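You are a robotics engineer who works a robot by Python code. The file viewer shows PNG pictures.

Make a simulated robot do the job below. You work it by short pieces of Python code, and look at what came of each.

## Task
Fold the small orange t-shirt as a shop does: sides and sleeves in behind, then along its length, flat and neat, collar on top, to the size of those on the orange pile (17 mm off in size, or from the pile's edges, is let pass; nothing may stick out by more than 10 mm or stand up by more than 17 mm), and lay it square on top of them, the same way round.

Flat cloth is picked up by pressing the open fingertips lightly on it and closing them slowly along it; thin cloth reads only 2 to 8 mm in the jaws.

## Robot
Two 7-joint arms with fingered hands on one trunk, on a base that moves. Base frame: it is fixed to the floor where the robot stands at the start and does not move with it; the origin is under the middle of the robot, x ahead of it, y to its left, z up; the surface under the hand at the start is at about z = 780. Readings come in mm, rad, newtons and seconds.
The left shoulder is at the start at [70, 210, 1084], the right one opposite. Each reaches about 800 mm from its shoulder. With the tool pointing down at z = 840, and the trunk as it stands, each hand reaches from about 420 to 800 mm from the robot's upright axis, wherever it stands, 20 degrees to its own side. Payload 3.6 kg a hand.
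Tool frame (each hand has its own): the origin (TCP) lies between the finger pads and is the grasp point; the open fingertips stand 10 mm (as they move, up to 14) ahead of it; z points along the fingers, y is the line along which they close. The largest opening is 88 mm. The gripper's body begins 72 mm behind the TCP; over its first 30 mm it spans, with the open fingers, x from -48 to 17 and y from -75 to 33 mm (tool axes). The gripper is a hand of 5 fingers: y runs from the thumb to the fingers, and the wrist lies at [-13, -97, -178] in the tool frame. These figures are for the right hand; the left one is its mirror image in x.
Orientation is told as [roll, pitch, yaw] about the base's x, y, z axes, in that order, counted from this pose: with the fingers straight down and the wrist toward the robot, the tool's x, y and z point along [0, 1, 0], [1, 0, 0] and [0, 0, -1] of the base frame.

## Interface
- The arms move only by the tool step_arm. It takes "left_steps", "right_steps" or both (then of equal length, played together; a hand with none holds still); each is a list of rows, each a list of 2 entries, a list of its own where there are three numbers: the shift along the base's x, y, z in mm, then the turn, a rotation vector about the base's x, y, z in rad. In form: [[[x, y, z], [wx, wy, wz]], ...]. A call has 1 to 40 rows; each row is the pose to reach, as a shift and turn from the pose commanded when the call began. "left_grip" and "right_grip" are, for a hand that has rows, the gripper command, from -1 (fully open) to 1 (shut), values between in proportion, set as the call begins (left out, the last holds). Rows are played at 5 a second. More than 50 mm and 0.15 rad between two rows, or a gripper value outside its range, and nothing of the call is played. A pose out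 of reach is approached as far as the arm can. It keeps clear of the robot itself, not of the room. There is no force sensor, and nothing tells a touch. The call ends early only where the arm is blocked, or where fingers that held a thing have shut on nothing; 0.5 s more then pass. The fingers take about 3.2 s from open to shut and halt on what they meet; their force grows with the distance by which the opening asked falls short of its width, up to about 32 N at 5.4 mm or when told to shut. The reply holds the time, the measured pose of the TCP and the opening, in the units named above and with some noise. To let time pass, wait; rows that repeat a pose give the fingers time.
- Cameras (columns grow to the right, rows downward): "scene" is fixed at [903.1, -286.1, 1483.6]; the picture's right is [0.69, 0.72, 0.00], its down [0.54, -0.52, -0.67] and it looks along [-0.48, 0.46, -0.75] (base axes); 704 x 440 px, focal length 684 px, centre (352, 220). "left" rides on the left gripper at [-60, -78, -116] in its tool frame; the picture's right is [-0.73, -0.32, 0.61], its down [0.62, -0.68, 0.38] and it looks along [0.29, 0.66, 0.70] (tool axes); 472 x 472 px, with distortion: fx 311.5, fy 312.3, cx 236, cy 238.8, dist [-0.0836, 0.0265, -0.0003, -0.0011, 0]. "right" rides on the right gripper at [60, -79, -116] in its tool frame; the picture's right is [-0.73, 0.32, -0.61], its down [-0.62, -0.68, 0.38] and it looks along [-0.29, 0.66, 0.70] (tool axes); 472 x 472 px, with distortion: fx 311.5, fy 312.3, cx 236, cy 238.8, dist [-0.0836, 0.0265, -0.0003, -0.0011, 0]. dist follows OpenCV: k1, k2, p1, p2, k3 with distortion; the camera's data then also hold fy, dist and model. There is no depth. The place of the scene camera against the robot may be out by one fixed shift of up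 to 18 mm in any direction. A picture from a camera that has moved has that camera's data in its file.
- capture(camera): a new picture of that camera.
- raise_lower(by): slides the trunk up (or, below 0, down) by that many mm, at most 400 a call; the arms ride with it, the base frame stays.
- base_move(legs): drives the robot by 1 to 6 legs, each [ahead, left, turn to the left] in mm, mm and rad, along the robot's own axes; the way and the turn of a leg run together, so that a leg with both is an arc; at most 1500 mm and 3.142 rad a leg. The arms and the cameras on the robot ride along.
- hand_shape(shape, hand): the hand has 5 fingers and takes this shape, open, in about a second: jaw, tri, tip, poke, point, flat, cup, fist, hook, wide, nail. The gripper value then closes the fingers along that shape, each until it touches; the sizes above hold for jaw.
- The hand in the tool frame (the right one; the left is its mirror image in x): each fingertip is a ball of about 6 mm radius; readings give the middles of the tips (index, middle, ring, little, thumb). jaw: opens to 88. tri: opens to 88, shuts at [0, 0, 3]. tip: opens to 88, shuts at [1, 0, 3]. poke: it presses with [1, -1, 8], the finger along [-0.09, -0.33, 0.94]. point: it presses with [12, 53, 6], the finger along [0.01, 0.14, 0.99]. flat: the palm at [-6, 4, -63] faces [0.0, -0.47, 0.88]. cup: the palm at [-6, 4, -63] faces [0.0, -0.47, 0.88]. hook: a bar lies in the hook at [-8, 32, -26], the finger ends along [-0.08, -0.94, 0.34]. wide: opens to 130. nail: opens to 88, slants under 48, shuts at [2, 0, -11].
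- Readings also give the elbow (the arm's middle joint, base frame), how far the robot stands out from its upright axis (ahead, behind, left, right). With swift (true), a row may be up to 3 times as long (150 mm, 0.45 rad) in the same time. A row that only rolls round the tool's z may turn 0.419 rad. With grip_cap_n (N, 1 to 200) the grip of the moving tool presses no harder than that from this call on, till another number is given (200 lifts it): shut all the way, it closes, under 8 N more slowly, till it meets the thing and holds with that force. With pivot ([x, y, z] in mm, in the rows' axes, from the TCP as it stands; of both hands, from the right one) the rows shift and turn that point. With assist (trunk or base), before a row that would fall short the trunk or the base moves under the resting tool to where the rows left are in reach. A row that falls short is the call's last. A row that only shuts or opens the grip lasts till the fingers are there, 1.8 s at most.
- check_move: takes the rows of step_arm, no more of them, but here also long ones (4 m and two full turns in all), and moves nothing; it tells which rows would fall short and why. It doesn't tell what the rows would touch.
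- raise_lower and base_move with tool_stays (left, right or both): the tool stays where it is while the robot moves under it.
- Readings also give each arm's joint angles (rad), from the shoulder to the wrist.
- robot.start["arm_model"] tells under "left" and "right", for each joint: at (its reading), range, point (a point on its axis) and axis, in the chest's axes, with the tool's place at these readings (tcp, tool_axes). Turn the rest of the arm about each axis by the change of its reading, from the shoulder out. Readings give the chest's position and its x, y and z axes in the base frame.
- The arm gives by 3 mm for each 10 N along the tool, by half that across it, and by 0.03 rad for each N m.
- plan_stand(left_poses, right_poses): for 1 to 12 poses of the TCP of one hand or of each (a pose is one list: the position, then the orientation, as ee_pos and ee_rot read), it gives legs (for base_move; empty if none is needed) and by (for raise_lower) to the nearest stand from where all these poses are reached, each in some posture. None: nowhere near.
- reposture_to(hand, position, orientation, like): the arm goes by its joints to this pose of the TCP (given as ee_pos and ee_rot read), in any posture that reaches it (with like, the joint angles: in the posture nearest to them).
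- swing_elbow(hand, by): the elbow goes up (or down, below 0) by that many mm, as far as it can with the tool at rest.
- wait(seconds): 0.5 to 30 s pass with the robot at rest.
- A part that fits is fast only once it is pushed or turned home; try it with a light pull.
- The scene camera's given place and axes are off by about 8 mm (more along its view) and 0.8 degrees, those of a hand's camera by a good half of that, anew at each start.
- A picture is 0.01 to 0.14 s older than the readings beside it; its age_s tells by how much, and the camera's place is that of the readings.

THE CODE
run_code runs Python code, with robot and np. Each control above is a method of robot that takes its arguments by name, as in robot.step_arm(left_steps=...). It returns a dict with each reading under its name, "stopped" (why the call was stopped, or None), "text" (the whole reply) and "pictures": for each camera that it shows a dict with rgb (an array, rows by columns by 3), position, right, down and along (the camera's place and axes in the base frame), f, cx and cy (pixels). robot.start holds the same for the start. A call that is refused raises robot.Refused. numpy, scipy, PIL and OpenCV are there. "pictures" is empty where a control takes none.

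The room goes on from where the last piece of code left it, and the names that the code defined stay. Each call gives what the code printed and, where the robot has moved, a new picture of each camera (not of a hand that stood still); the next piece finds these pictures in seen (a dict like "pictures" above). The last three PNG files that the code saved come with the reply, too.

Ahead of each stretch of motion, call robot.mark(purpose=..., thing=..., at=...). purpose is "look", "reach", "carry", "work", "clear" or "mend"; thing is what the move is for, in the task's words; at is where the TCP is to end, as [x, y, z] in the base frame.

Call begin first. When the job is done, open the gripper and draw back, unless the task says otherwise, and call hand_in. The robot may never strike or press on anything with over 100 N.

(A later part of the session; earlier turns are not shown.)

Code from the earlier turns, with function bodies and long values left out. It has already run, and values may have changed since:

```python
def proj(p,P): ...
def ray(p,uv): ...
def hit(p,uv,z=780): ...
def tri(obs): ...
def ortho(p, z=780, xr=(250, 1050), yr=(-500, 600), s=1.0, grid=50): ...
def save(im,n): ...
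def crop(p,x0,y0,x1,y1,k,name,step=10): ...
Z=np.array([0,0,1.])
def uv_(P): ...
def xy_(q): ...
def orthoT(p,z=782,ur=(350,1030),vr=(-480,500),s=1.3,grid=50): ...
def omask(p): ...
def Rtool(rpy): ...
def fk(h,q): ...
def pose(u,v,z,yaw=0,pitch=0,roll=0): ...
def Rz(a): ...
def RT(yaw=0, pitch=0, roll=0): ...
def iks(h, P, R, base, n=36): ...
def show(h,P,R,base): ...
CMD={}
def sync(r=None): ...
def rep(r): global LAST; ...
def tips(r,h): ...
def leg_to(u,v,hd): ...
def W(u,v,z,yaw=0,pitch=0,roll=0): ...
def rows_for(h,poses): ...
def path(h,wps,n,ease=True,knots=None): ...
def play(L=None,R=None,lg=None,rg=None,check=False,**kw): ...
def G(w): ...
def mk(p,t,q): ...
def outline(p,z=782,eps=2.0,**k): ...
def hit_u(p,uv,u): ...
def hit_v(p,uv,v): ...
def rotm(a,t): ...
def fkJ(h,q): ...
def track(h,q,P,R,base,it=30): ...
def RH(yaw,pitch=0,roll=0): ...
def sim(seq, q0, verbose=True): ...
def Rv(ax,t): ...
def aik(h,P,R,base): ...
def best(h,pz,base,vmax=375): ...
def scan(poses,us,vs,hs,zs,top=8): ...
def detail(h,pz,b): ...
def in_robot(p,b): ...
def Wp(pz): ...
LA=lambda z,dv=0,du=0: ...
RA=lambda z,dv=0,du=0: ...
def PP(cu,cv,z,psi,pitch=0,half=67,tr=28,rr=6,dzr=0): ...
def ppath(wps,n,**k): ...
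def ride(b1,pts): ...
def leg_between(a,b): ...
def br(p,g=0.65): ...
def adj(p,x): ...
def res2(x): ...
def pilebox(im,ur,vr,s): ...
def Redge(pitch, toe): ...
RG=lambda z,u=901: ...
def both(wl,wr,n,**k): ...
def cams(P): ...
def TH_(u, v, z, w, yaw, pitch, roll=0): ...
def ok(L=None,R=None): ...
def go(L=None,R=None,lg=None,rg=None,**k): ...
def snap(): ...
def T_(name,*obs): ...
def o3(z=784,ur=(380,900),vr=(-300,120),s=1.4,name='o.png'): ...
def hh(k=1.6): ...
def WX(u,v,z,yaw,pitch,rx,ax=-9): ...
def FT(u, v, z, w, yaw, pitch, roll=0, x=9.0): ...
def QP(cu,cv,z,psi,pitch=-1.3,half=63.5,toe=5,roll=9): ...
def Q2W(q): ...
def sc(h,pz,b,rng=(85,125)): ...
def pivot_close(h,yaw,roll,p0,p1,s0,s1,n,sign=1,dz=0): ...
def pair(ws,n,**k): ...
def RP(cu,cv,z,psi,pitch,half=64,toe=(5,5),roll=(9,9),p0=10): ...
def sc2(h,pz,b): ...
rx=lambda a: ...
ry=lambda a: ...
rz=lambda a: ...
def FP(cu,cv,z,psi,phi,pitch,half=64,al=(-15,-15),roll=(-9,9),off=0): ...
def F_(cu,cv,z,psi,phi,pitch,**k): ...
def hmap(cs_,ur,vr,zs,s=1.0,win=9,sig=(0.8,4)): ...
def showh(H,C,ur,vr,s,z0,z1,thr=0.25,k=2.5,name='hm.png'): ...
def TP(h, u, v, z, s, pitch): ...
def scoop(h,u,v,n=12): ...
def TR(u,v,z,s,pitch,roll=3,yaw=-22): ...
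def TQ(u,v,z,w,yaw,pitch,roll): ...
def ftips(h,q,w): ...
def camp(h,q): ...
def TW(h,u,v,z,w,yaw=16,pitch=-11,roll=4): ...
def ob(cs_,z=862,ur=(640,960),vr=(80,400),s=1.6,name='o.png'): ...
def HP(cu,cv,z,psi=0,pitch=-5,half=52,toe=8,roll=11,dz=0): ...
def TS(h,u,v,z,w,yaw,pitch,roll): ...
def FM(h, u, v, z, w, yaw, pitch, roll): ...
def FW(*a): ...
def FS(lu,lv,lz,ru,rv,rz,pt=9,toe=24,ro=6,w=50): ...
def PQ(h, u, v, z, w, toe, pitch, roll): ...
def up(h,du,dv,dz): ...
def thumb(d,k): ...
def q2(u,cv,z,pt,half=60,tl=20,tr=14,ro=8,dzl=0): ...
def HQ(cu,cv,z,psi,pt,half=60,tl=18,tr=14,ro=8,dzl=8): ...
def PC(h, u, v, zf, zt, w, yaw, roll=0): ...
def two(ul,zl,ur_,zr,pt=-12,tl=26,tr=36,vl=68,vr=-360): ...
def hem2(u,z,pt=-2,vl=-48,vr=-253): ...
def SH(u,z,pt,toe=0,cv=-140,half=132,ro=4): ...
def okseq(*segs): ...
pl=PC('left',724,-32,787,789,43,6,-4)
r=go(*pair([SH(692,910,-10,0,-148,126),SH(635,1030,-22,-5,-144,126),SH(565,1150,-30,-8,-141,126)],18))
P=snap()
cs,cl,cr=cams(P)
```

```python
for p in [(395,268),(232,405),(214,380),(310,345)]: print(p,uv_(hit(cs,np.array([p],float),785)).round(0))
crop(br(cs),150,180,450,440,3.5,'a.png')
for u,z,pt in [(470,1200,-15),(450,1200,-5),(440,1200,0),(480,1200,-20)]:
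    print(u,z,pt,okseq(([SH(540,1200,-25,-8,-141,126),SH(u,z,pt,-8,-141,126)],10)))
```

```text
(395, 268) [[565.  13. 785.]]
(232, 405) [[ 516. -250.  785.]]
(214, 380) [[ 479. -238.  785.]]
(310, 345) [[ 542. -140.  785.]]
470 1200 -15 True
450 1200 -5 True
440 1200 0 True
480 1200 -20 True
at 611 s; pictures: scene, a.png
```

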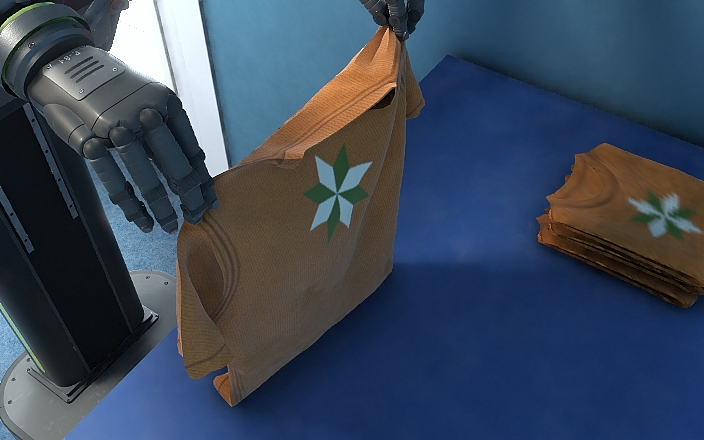

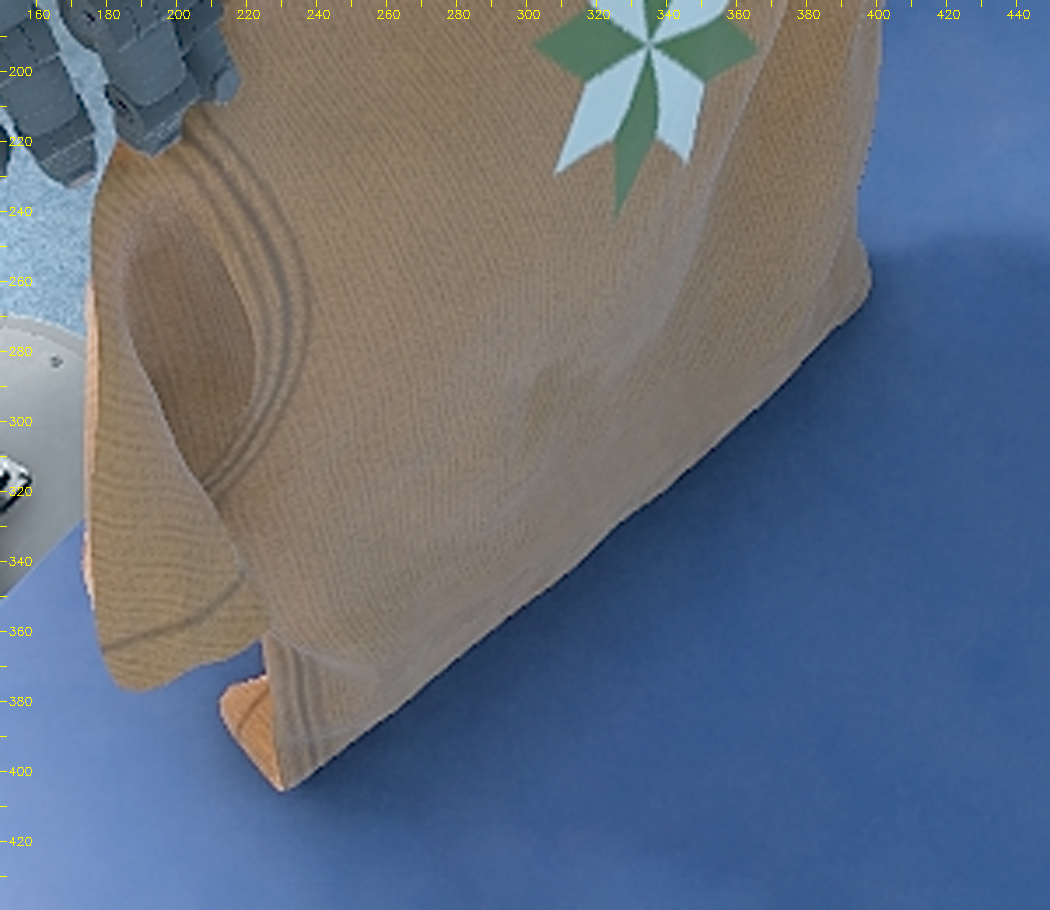

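```python
mk('mend','small orange t-shirt',(445,-15,1208))
r=go(*pair([SH(545,1205,-26,-8,-141,126),SH(445,1208,-8,-8,-141,126)],12))
P=snap(); cs,cl,cr=cams(P); crop(br(cs),50,100,400,440,3,'a.png')
```

```text
t 614.3 stopped None
left uvz [ 444.3  -14.3 1208.6] rpy [-3.8 -8.   8. ] open 0.0 elbow [ 221.  269. 1373.] q [2.826, 0.763, -1.981, 2.29, 1.772, -1.347, 1.571]
right uvz [ 444.4 -266.6 1207.8] rpy [ 3.7 -8.4 -7.9] open 0.0 elbow [ 218. -548. 1364.] q [2.819, 0.81, -1.977, 2.306, 1.751, -1.363, 1.545]
base [  64.9 -134.9] -0.27 chest z 1148.2 out [410.0, 270.0, 470.0, 480.0]
  err left [-0.7  0.7  0.6] tips [[-6.1, 4.1, 4.3], [9.9, 2.9, 6.0], [23.0, -2.5, 0.9], [36.3, 0.2, -9.7], [1.0, -5.6, 4.0]]
  err right [-0.6  0.4 -0.2] tips [[5.8, 3.0, 3.8], [-8.8, 2.3, 4.8], [-24.3, -1.8, 1.3], [-36.1, 0.1, -10.1], [-0.4, -2.0, 3.0]]
at 614 s; pictures: scene, right, left, a.png
```

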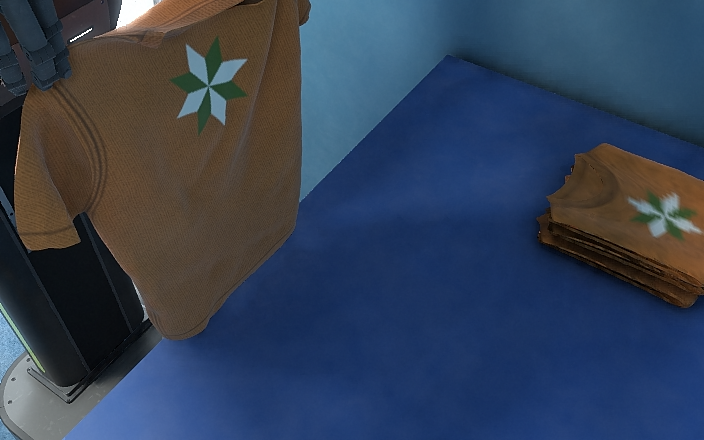

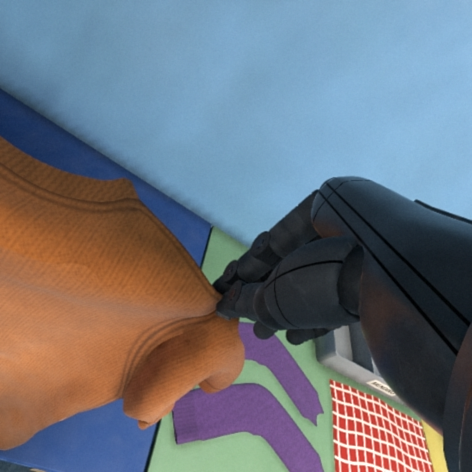

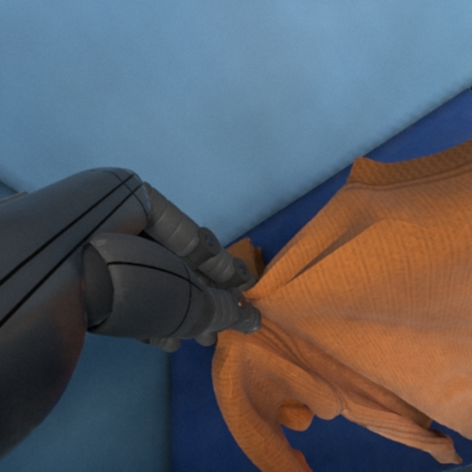

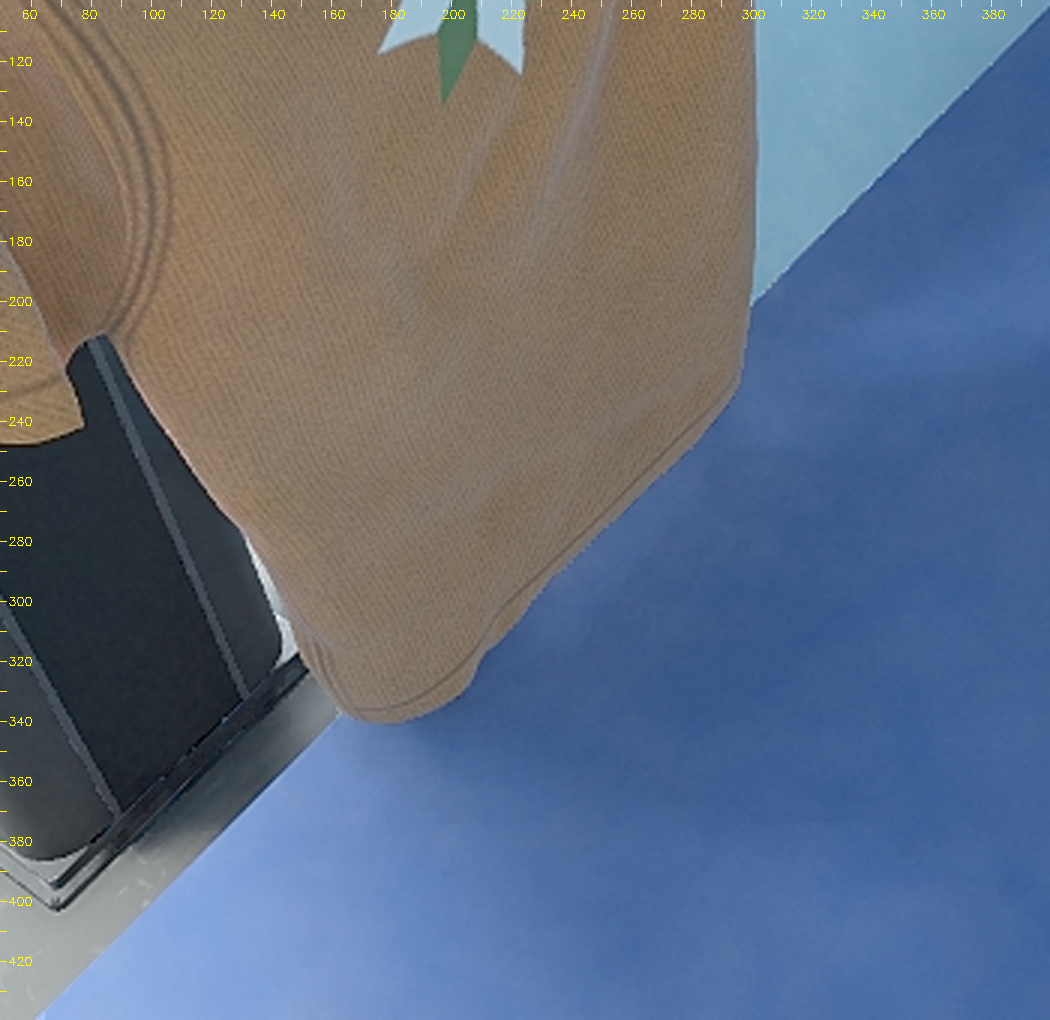

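```python
mk('mend','small orange t-shirt',(690,-15,945))
r=go(*pair([SH(460,1178,-9,-8,-141,126),SH(505,1132,-14,-8,-141,126),SH(690,945,-15,-8,-141,126)],18))
P=snap(); cs,cl,cr=cams(P); hh()
```

```text
t 618.5 stopped None
left uvz [689.4 -14.3 945.3] rpy [ -3.8 -15.    8. ] open 0.0 elbow [ 402.  213. 1217.] q [1.887, 0.543, -2.166, 1.78, 0.712, -1.0, 1.829]
right uvz [ 689.8 -266.4  945.1] rpy [  3.6 -15.1  -7.9] open 0.0 elbow [ 397. -493. 1213.] q [1.874, 0.579, -2.152, 1.787, 0.698, -0.993, 1.798]
base [  64.9 -134.9] -0.27 chest z 1147.5 out [650.0, 270.0, 420.0, 430.0]
  err left [-0.6  0.7  0.3] tips [[-6.1, 4.1, 4.3], [9.9, 2.9, 6.0], [23.0, -2.5, 0.9], [36.3, 0.2, -9.7], [1.0, -5.6, 4.0]]
  err right [-0.2  0.6  0.1] tips [[5.8, 3.0, 3.8], [-8.8, 2.3, 4.8], [-24.3, -1.8, 1.3], [-36.1, 0.1, -10.1], [-0.4, -2.0, 3.0]]
at 619 s; pictures: scene, right, left, h.png
```

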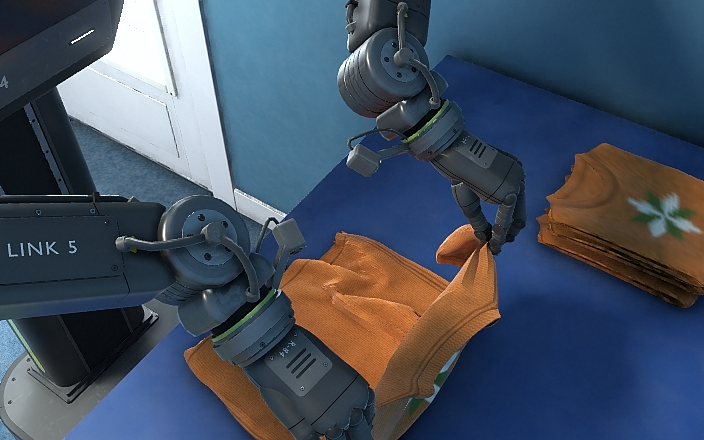

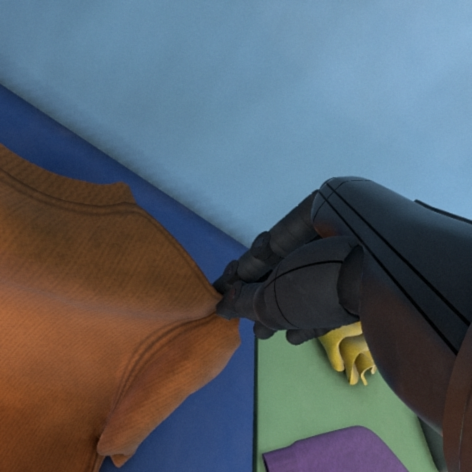

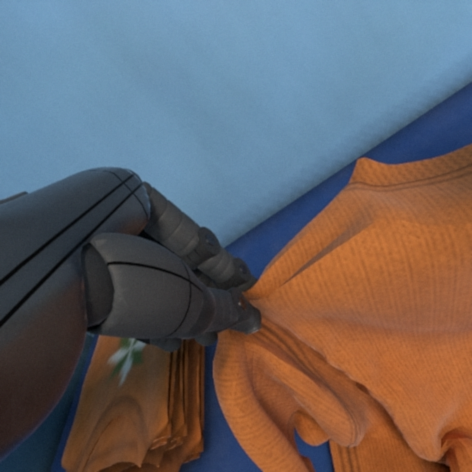

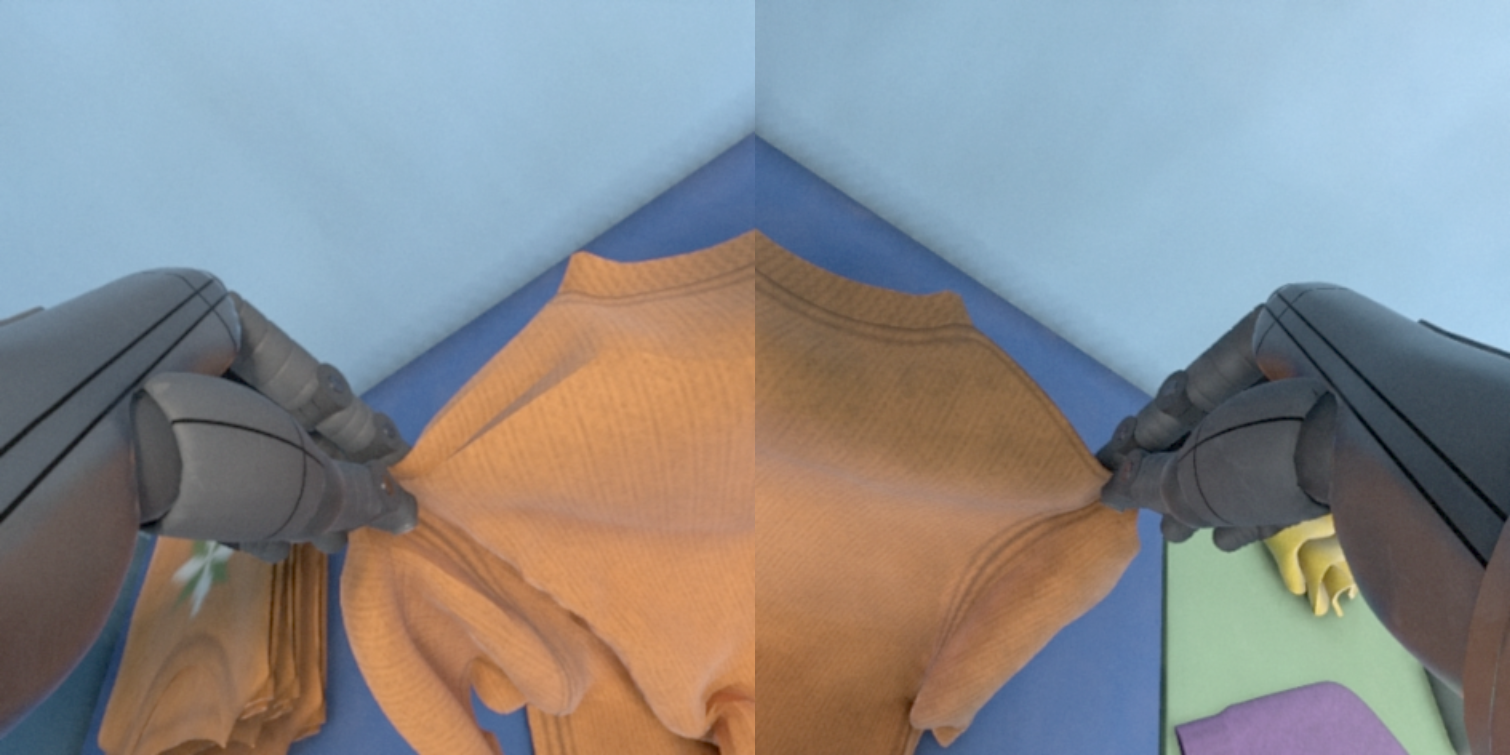

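```python
crop(br(cs),170,200,520,440,3.5,'a.png'); ob([cs],788,(380,800),(-340,140),2.0)
```

```text
at 619 s; pictures: a.png, o.png
```

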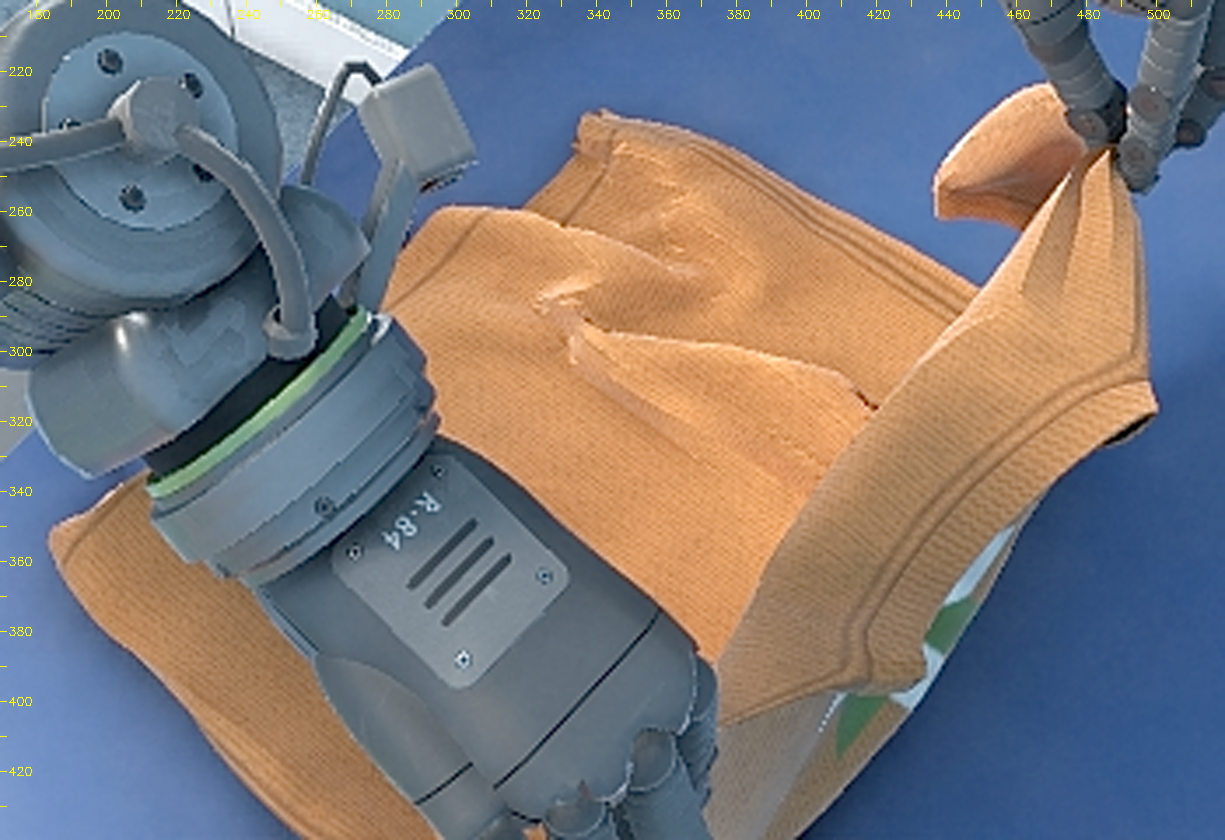

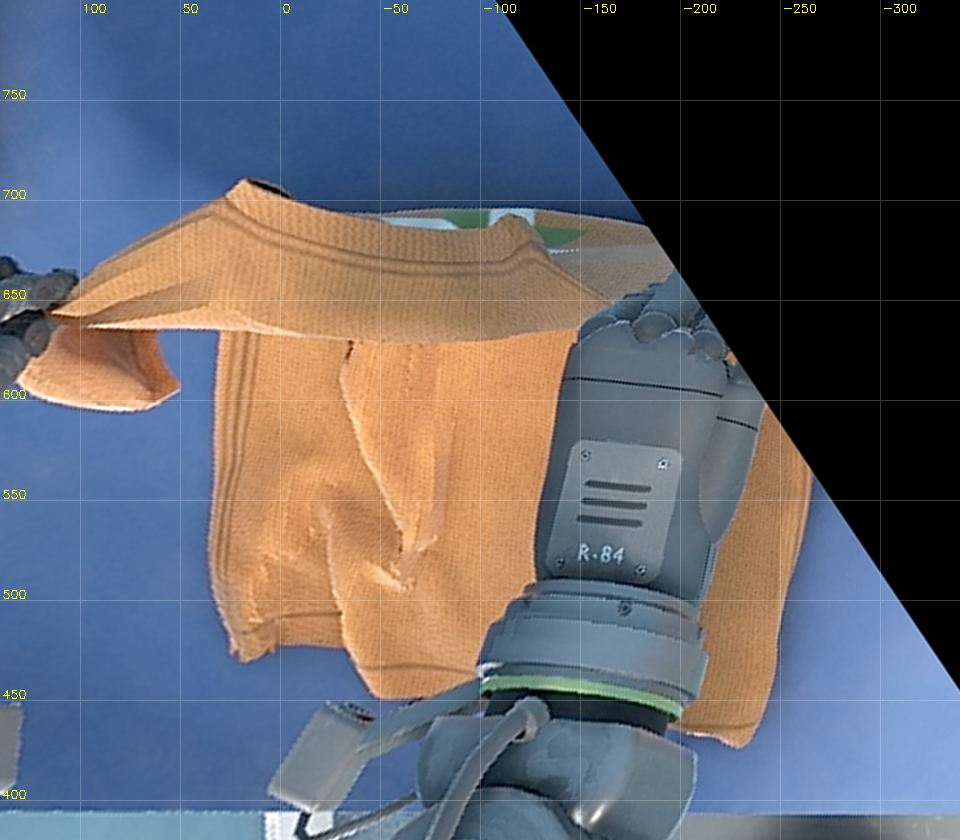

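```python
mk('mend','small orange t-shirt',(822,-12,812))
r=go(*pair([[W(765,-12,868,6,-13,-4),W(773,-266,868,-6,-13,4)],[W(822,-10,810,4,-8,-4),W(838,-266,810,-4,-8,4)]],12))
P=snap(); cs,cl,cr=cams(P); ob([cs,cl,cr],788,(380,940),(-440,140),1.0)
```

```text
right hand would fall short: row 12 (row 12: the arm is stretched; short by 8.0 mm and 0.0 rad; the last pose is in reach with the trunk moved by -50.0 mm; with assist the robot looks for a place from which the rows are in reach)
left fingertips at the last pose, as now bent (base frame): [[811.0, 161.0, 808.0], [806.0, 176.0, 805.0], [797.0, 187.0, 808.0], [793.0, 200.0, 818.0], [799.0, 165.0, 806.0]]
right fingertips at the last pose, as now bent (base frame): [[877.0, -75.0, 807.0], [880.0, -90.0, 806.0], [877.0, -105.0, 807.0], [879.0, -118.0, 818.0], [873.0, -81.0, 807.0]]
Traceback (most recent call last):
  File "code309", line 2, in <module>
    r=go(*pair([[W(765,-12,868,6,-13,-4),W(773,-266,868,-6,-13,4)],[W(822,-10,810,4,-8,-4),W(838,-266,810,-4,-8,4)]],12))
  File "code74", line 11, in go
    if not ok(L,R): raise RuntimeError('not in reach')
                    ^^^^^^^^^^^^^^^^^^^^^^^^^^^^^^^^^^
RuntimeError: not in reach
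at 619 s; pictures: scene
```

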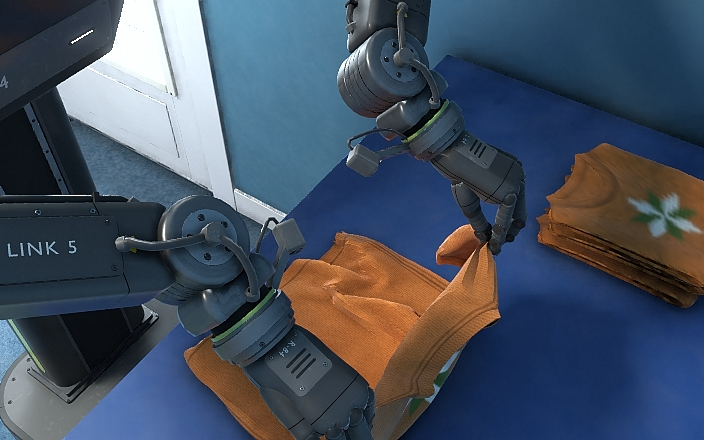

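```python
r=go(*pair([[W(765,-12,868,6,-16,-4),W(773,-266,868,-6,-16,4)],[W(824,-10,812,4,-15,-4),W(836,-266,812,-4,-16,4)]],12))
P=snap(); cs,cl,cr=cams(P); ob([cs,cl,cr],788,(380,940),(-440,140),1.0)
```

```text
t 623.3 stopped None
left uvz [823.2  -9.3 812.4] rpy [ -4.1 -15.2   4.2] open 0.0 elbow [ 436.  109. 1089.] q [1.428, 0.187, -2.131, 0.74, 0.855, -0.452, 1.442]
right uvz [ 837.6 -265.3  810.9] rpy [  3.7 -15.8  -4. ] open 0.0 elbow [ 433. -357. 1071.] q [1.361, 0.124, -2.046, 0.545, 0.977, -0.401, 1.211]
base [  64.9 -134.9] -0.27 chest z 1147.2 out [800.0, 270.0, 320.0, 300.0]
  err left [-0.8  0.7  0.4] tips [[-6.1, 4.1, 4.3], [9.9, 2.9, 6.0], [23.0, -2.5, 0.9], [36.3, 0.2, -9.7], [1.0, -5.6, 4.0]]
  err right [ 1.6  0.7 -1.1] tips [[5.8, 3.0, 3.8], [-8.8, 2.3, 4.8], [-24.3, -1.8, 1.3], [-36.1, 0.1, -10.1], [-0.4, -2.0, 3.0]]
at 623 s; pictures: scene, right, left, o.png
```

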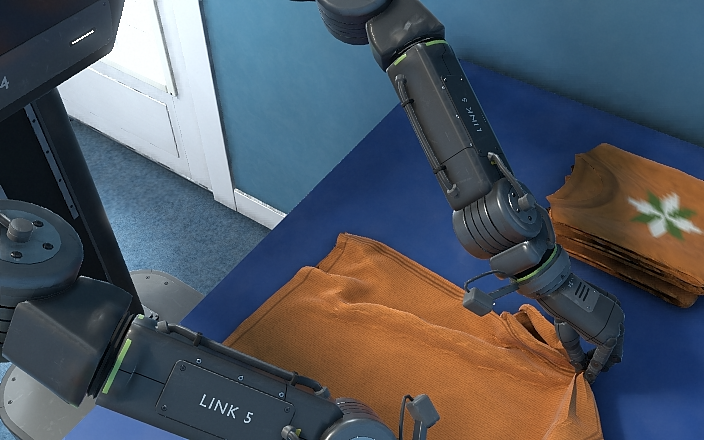

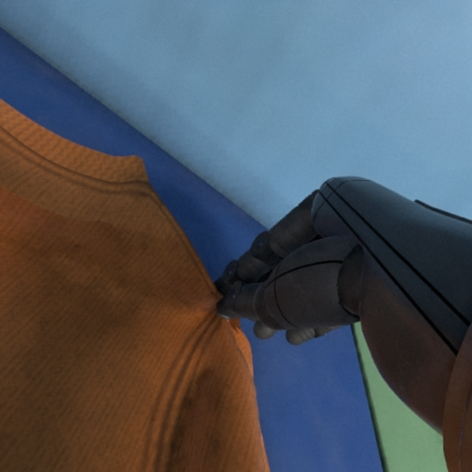

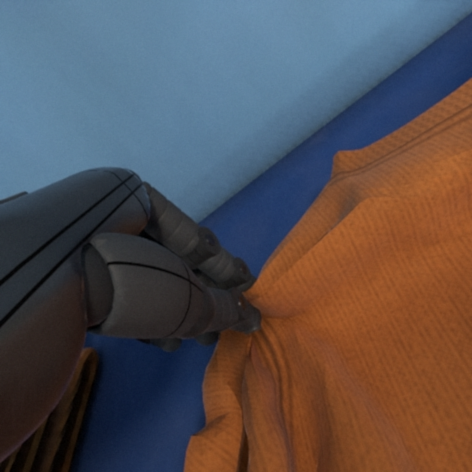

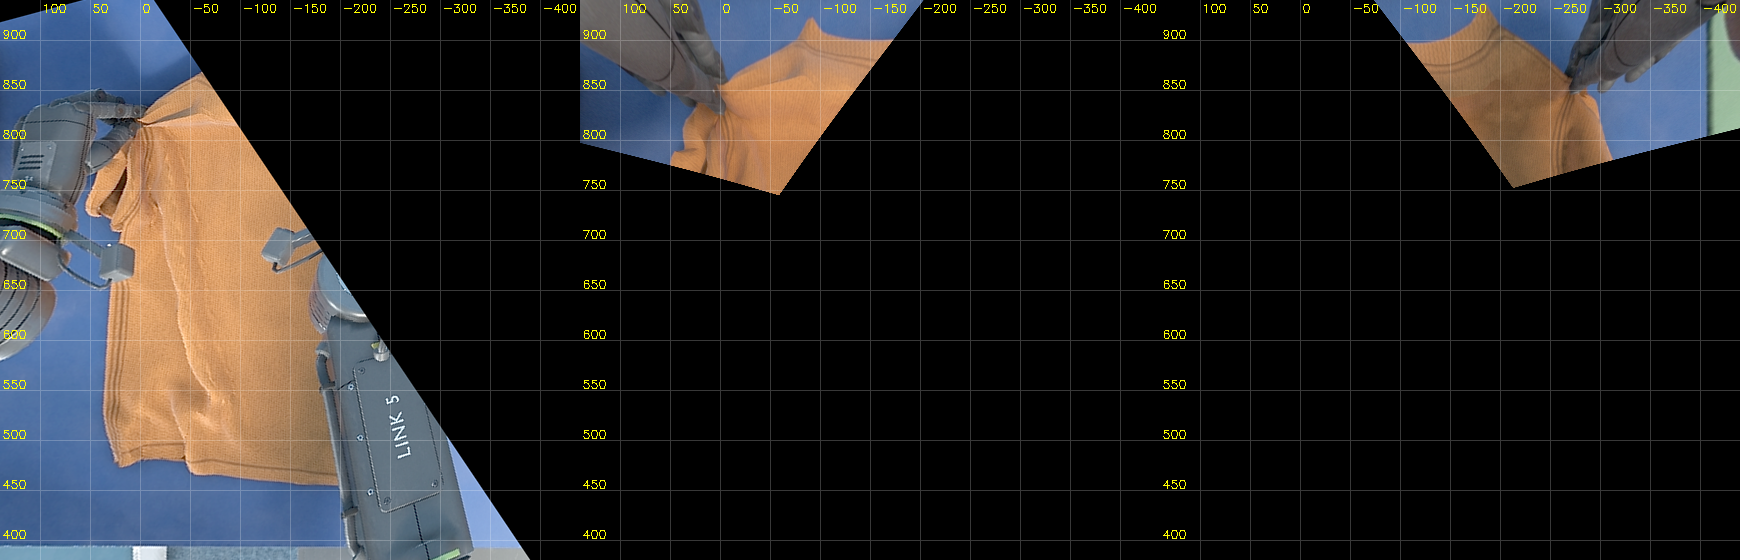

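```python
mk('clear','small orange t-shirt',(812,-6,860))
r=go(*pair([[W(823,-9,816,4,-15,-4),W(834,-267,816,-4,-16,4)],[W(812,-6,858,0,-12,-4),W(818,-274,858,0,-12,4)]],8),lg=G(54),rg=G(54))
P=snap(); cs,cl,cr=cams(P); hh()
```

```text
t 626.2 stopped None
left uvz [810.9  -5.6 858.3] rpy [ -4.1 -12.    0.2] open 53.7 elbow [ 436.  141. 1129.] q [1.559, 0.298, -2.112, 0.942, 1.028, -0.497, 1.248]
right uvz [ 817.4 -274.1  857.8] rpy [  4.  -12.   -0.2] open 52.9 elbow [ 433. -413. 1118.] q [1.513, 0.307, -2.021, 0.885, 1.056, -0.503, 1.122]
base [  64.9 -134.9] -0.27 chest z 1147.2 out [800.0, 270.0, 350.0, 360.0]
  err left [-1.1  0.4  0.3] tips [[-4.2, 33.1, 3.9], [9.2, 33.7, 3.1], [23.3, 32.7, -0.6], [36.3, 35.9, -9.9], [0.6, -34.3, 1.6]]
  err right [-0.6 -0.1 -0.2] tips [[5.1, 33.4, 2.7], [-9.7, 32.9, 3.0], [-23.3, 33.1, -0.3], [-35.5, 31.0, -8.6], [0.5, -34.3, 2.3]]
at 626 s; pictures: scene, right, left, h.png
```

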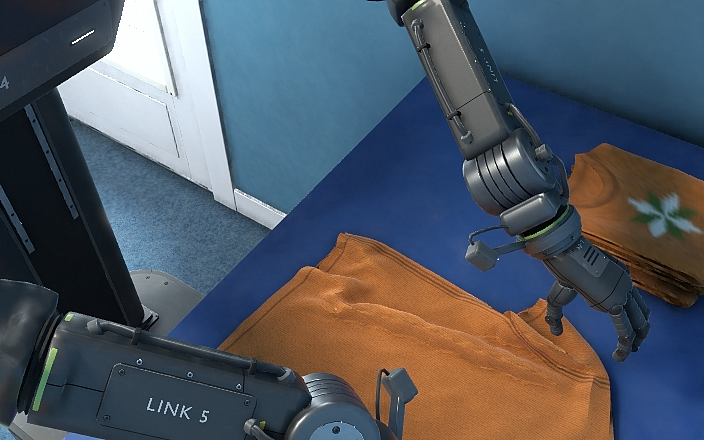

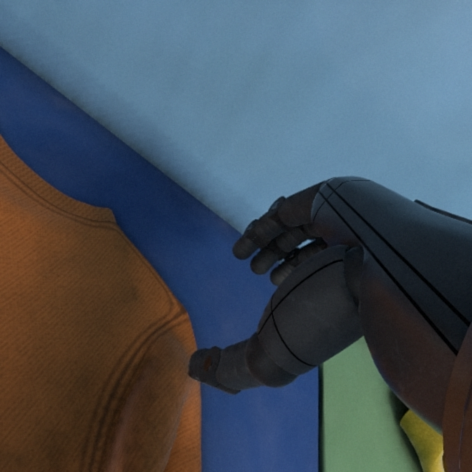

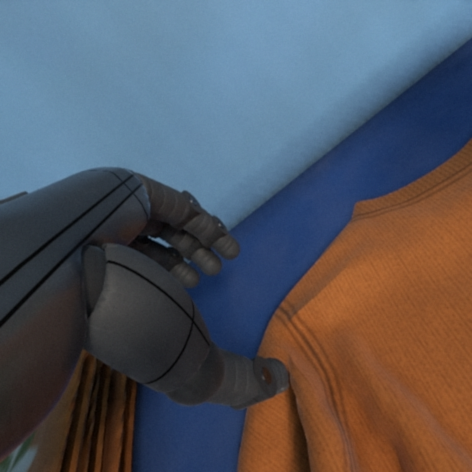

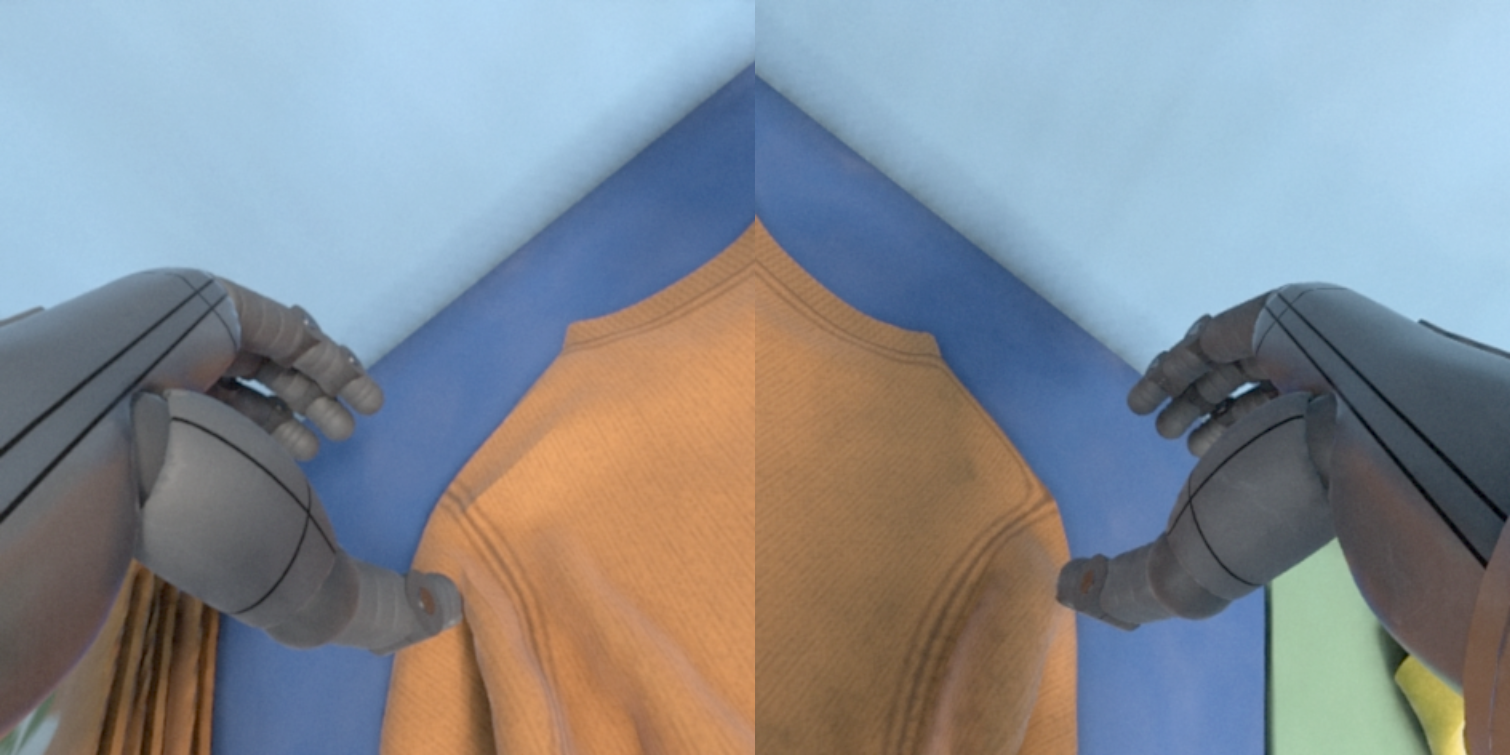

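```python
mk('reach','sleeves of the t-shirt',(670,75,900))
r=go(*pair([[W(750,30,900,-5,-5,-4),W(750,-300,900,5,-5,4)],[W(660,70,905,-15,0,-4),W(660,-340,905,15,0,4)]],10),lg=G(44),rg=G(44))
P=snap(); cs,cl,cr=cams(P); ob([cs,cl,cr],788,(420,940),(-440,140),1.0)
```

```text
t 629.6 stopped None
left uvz [659.2  70.7 905.8] rpy [ -3.8  -0.1 -14.7] open 44.0 elbow [ 355.  287. 1195.] q [1.854, 0.834, -2.173, 1.696, 1.26, -0.609, 0.846]
right uvz [ 659.3 -339.4  905.1] rpy [ 4.  0. 15.] open 44.2 elbow [ 353. -558. 1186.] q [1.808, 0.846, -2.11, 1.688, 1.264, -0.635, 0.808]
base [  64.9 -134.9] -0.27 chest z 1148.2 out [650.0, 270.0, 500.0, 500.0]
  err left [-0.8  0.7  0.8] tips [[-5.2, 28.3, 2.5], [8.3, 28.6, 3.4], [23.2, 27.4, -0.2], [35.8, 30.7, -11.0], [-0.1, -29.1, 2.8]]
  err right [-0.7  0.6  0.1] tips [[4.7, 27.6, 3.2], [-10.1, 28.0, 3.5], [-22.7, 28.8, 0.1], [-36.0, 29.9, -9.5], [-0.7, -28.3, 2.2]]
at 630 s; pictures: scene, right, left, o.png
```

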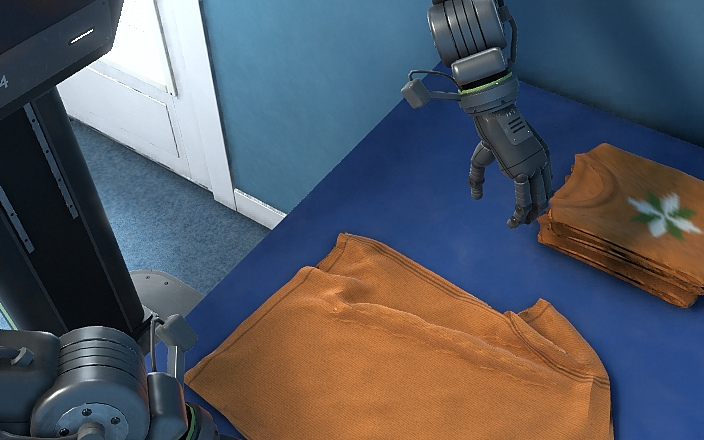

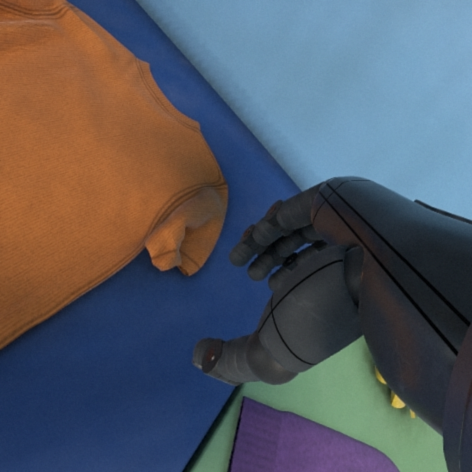

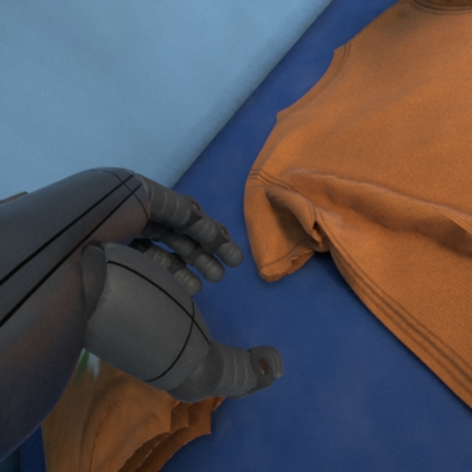

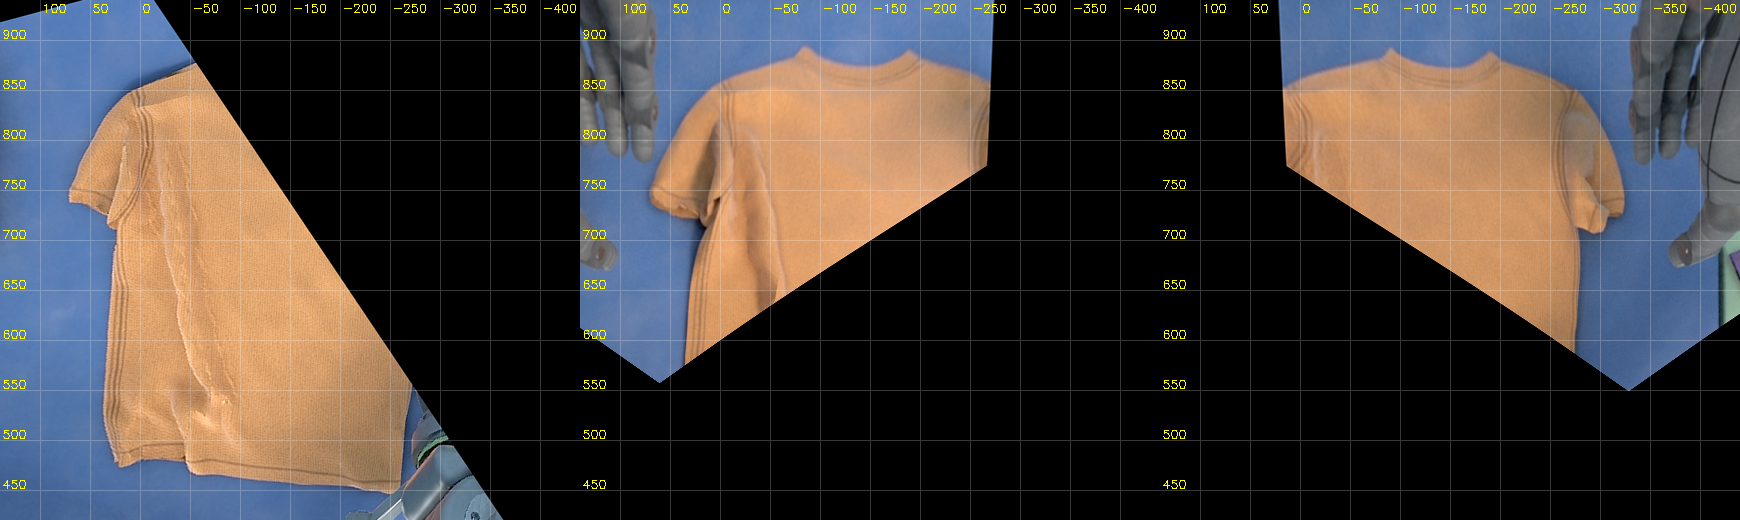

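```python
a=orthoT(br(cs),788,(680,880),(-40,120),3.2); b=orthoT(br(cl),788,(680,880),(-40,120),3.2); c=orthoT(br(cr),788,(680,880),(-380,-220),3.2)
save(np.hstack([a,b,c]),'o.png')
```

```text
at 630 s; pictures: o.png
```

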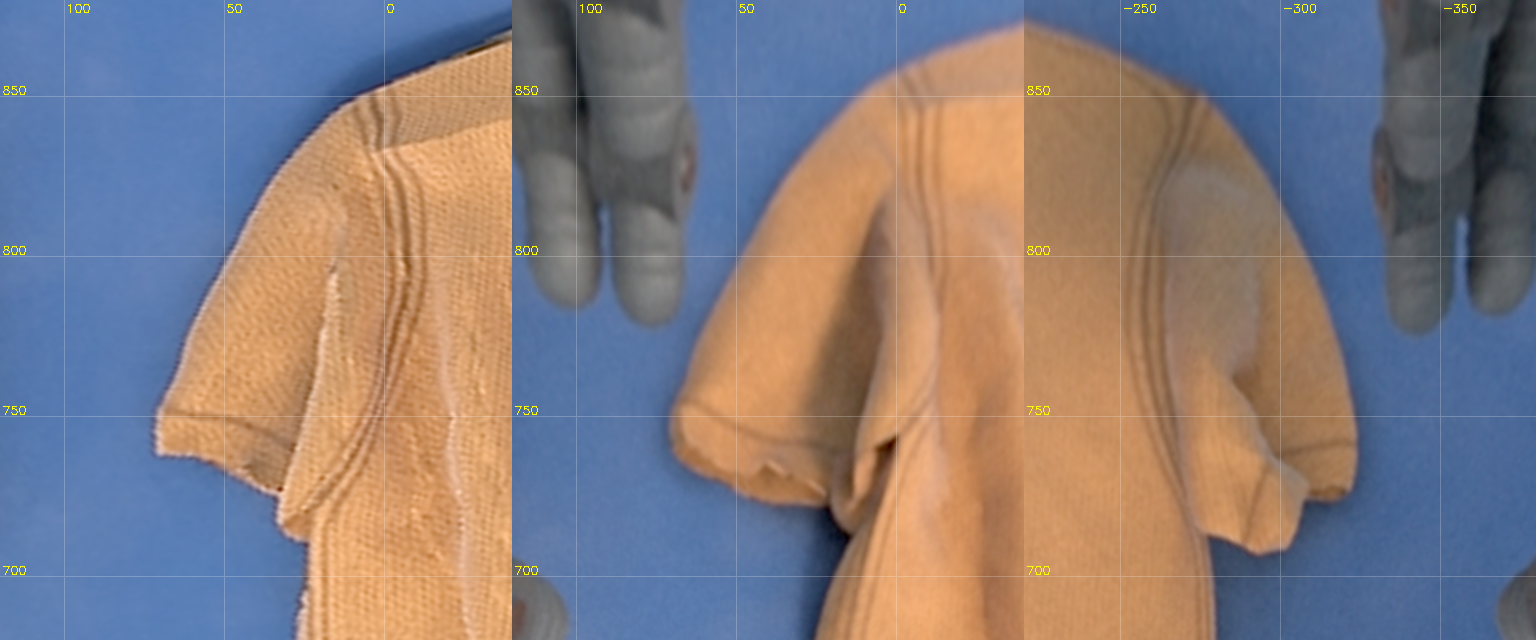

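```python
def FS2(l,r_,z,tl,tr,pt=10,w=36,ro=5): return [FW('left',l[0],l[1],z,w,tl,pt,ro),FW('right',r_[0],r_[1],z,w,tr,pt,ro)]
A=[FS2((750,50),(742,-316),825,10,8),FS2((753,50),(745,-316),787.3,10,8)]
B=[FS2((763,74),(762,-351),787.3,20,21),FS2((779,99),(789,-380),787.3,30,35)]
if okseq((A,6),(B,6)):
    mk('mend','sleeves of the t-shirt',(765,105,793))
    r=go(*pair(A,11),lg=G(36),rg=G(36)); print(tips(r,'left').round(1),tips(r,'right').round(1))
    r=go(*pair(B,9))
    P=snap(); cs,cl,cr=cams(P); hh()
```

```text
right hand would fall short: row 11, 12 (row 11: the arm is stretched; short by 10.0 mm and 0.052 rad; the last pose is in reach with the trunk moved by -100.0 mm; with assist the robot looks for a place from which the rows are in reach)
left fingertips at the last pose, as now bent (base frame): [[739.0, 248.0, 788.0], [743.0, 261.0, 787.0], [748.0, 275.0, 789.0], [755.0, 287.0, 797.0], [687.0, 270.0, 799.0]]
right fingertips at the last pose, as now bent (base frame): [[843.0, -190.0, 788.0], [854.0, -201.0, 787.0], [865.0, -209.0, 789.0], [877.0, -216.0, 797.0], [809.0, -235.0, 799.0]]
at 630 s; pictures: scene
```

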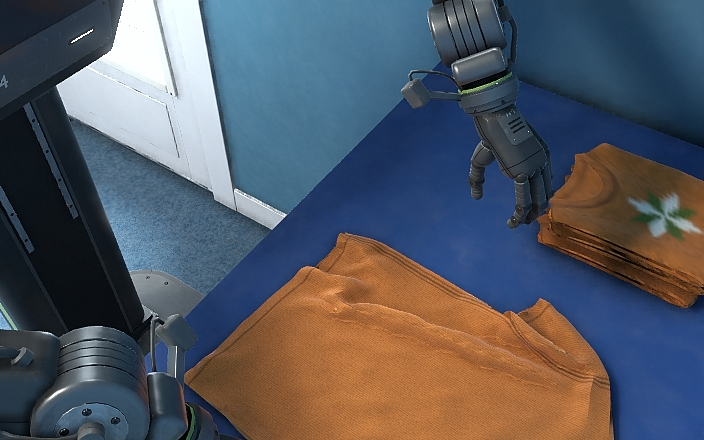

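```python
mk('reach','sleeves of the t-shirt',(735,70,905))
r=robot.base_move(legs=[leg_to(140,-135,0)]); rep(r); sync(r)
if okseq((A,6),(B,6)):
    mk('mend','sleeves of the t-shirt',(765,105,793))
    r=go(*pair(A,10),lg=G(36),rg=G(36)); print(tips(r,'left').round(1),tips(r,'right').round(1))
    r=go(*pair(B,9))
    P=snap(); cs,cl,cr=cams(P); hh()
```

```text
t 631.4 stopped None
left uvz [731.2  73.6 906.6] rpy [ -3.8  -0.2 -14.4] open 44.0 elbow [ 427.  289. 1195.] q [1.854, 0.834, -2.173, 1.698, 1.258, -0.609, 0.848]
right uvz [ 733.5 -337.4  906.2] rpy [ 4.  -0.1 15.3] open 44.2 elbow [ 429. -557. 1186.] q [1.81, 0.848, -2.11, 1.688, 1.265, -0.635, 0.806]
base [ 141.2 -134.4] 0.25 chest z 1148.2 out [650.0, 270.0, 500.0, 500.0]
t 633.8 stopped None
left uvz [729.6  45.  795.8] rpy [-4.9 10.  -9.9] open 36.2 elbow [ 469.  240. 1135.] q [1.583, 0.637, -2.122, 1.45, 1.293, -0.627, 0.895]
right uvz [ 721.4 -309.8  795.8] rpy [5.1 9.9 8. ] open 34.7 elbow [ 468. -510. 1139.] q [1.599, 0.654, -2.143, 1.506, 1.225, -0.635, 1.012]
base [ 141.2 -134.4] 0.25 chest z 1147.1 out [650.0, 270.0, 450.0, 460.0]
  err left [0.9 0.1 0.6] tips [[-5.0, 24.1, 2.8], [8.8, 23.2, 2.9], [22.5, 25.3, 0.3], [36.5, 26.3, -10.1], [-0.3, -22.9, 2.0]]
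  err right [0.4 0.3 0.6] tips [[5.0, 23.8, 4.7], [-10.1, 22.6, 3.4], [-22.7, 24.2, 0.6], [-35.2, 25.6, -9.9], [-0.1, -23.7, 2.6]]
[[751.7  35.8 789.3]
 [753.   49.6 788.2]
 [757.6  62.8 789.2]
 [762.7  77.  798.1]
 [707.   48.5 797.8]] [[ 743.1 -301.3  787.5]
 [ 744.  -316.5  787.7]
 [ 747.7 -328.9  789.1]
 [ 752.5 -341.7  798. ]
 [ 697.8 -313.   797.3]]
t 636.2 stopped None
left uvz [754.9 102.3 796. ] rpy [ -5.    9.7 -30.1] open 36.0 elbow [ 458.  251. 1105.] q [1.442, 0.691, -1.908, 1.152, 1.812, -0.679, -0.134]
right uvz [ 764.7 -385.8  795.6] rpy [ 5.2  9.7 34.9] open 36.0 elbow [ 461. -514. 1096.] q [1.4, 0.677, -1.841, 1.028, 1.927, -0.747, -0.377]
base [ 141.2 -134.4] 0.25 chest z 1147.1 out [690.0, 270.0, 460.0, 450.0]
  err left [ 0.4 -0.2  0.8] tips [[-5.0, 24.1, 2.8], [9.1, 23.3, 2.4], [22.5, 25.3, 0.3], [36.5, 26.3, -10.1], [-0.3, -22.9, 2.0]]
  err right [-0.2 -0.1  0.4] tips [[5.8, 24.1, 2.2], [-8.8, 24.0, 3.1], [-22.7, 24.2, 0.6], [-35.2, 25.6, -9.9], [-0.1, -23.7, 2.6]]
at 636 s; pictures: scene, right, left, h.png
```

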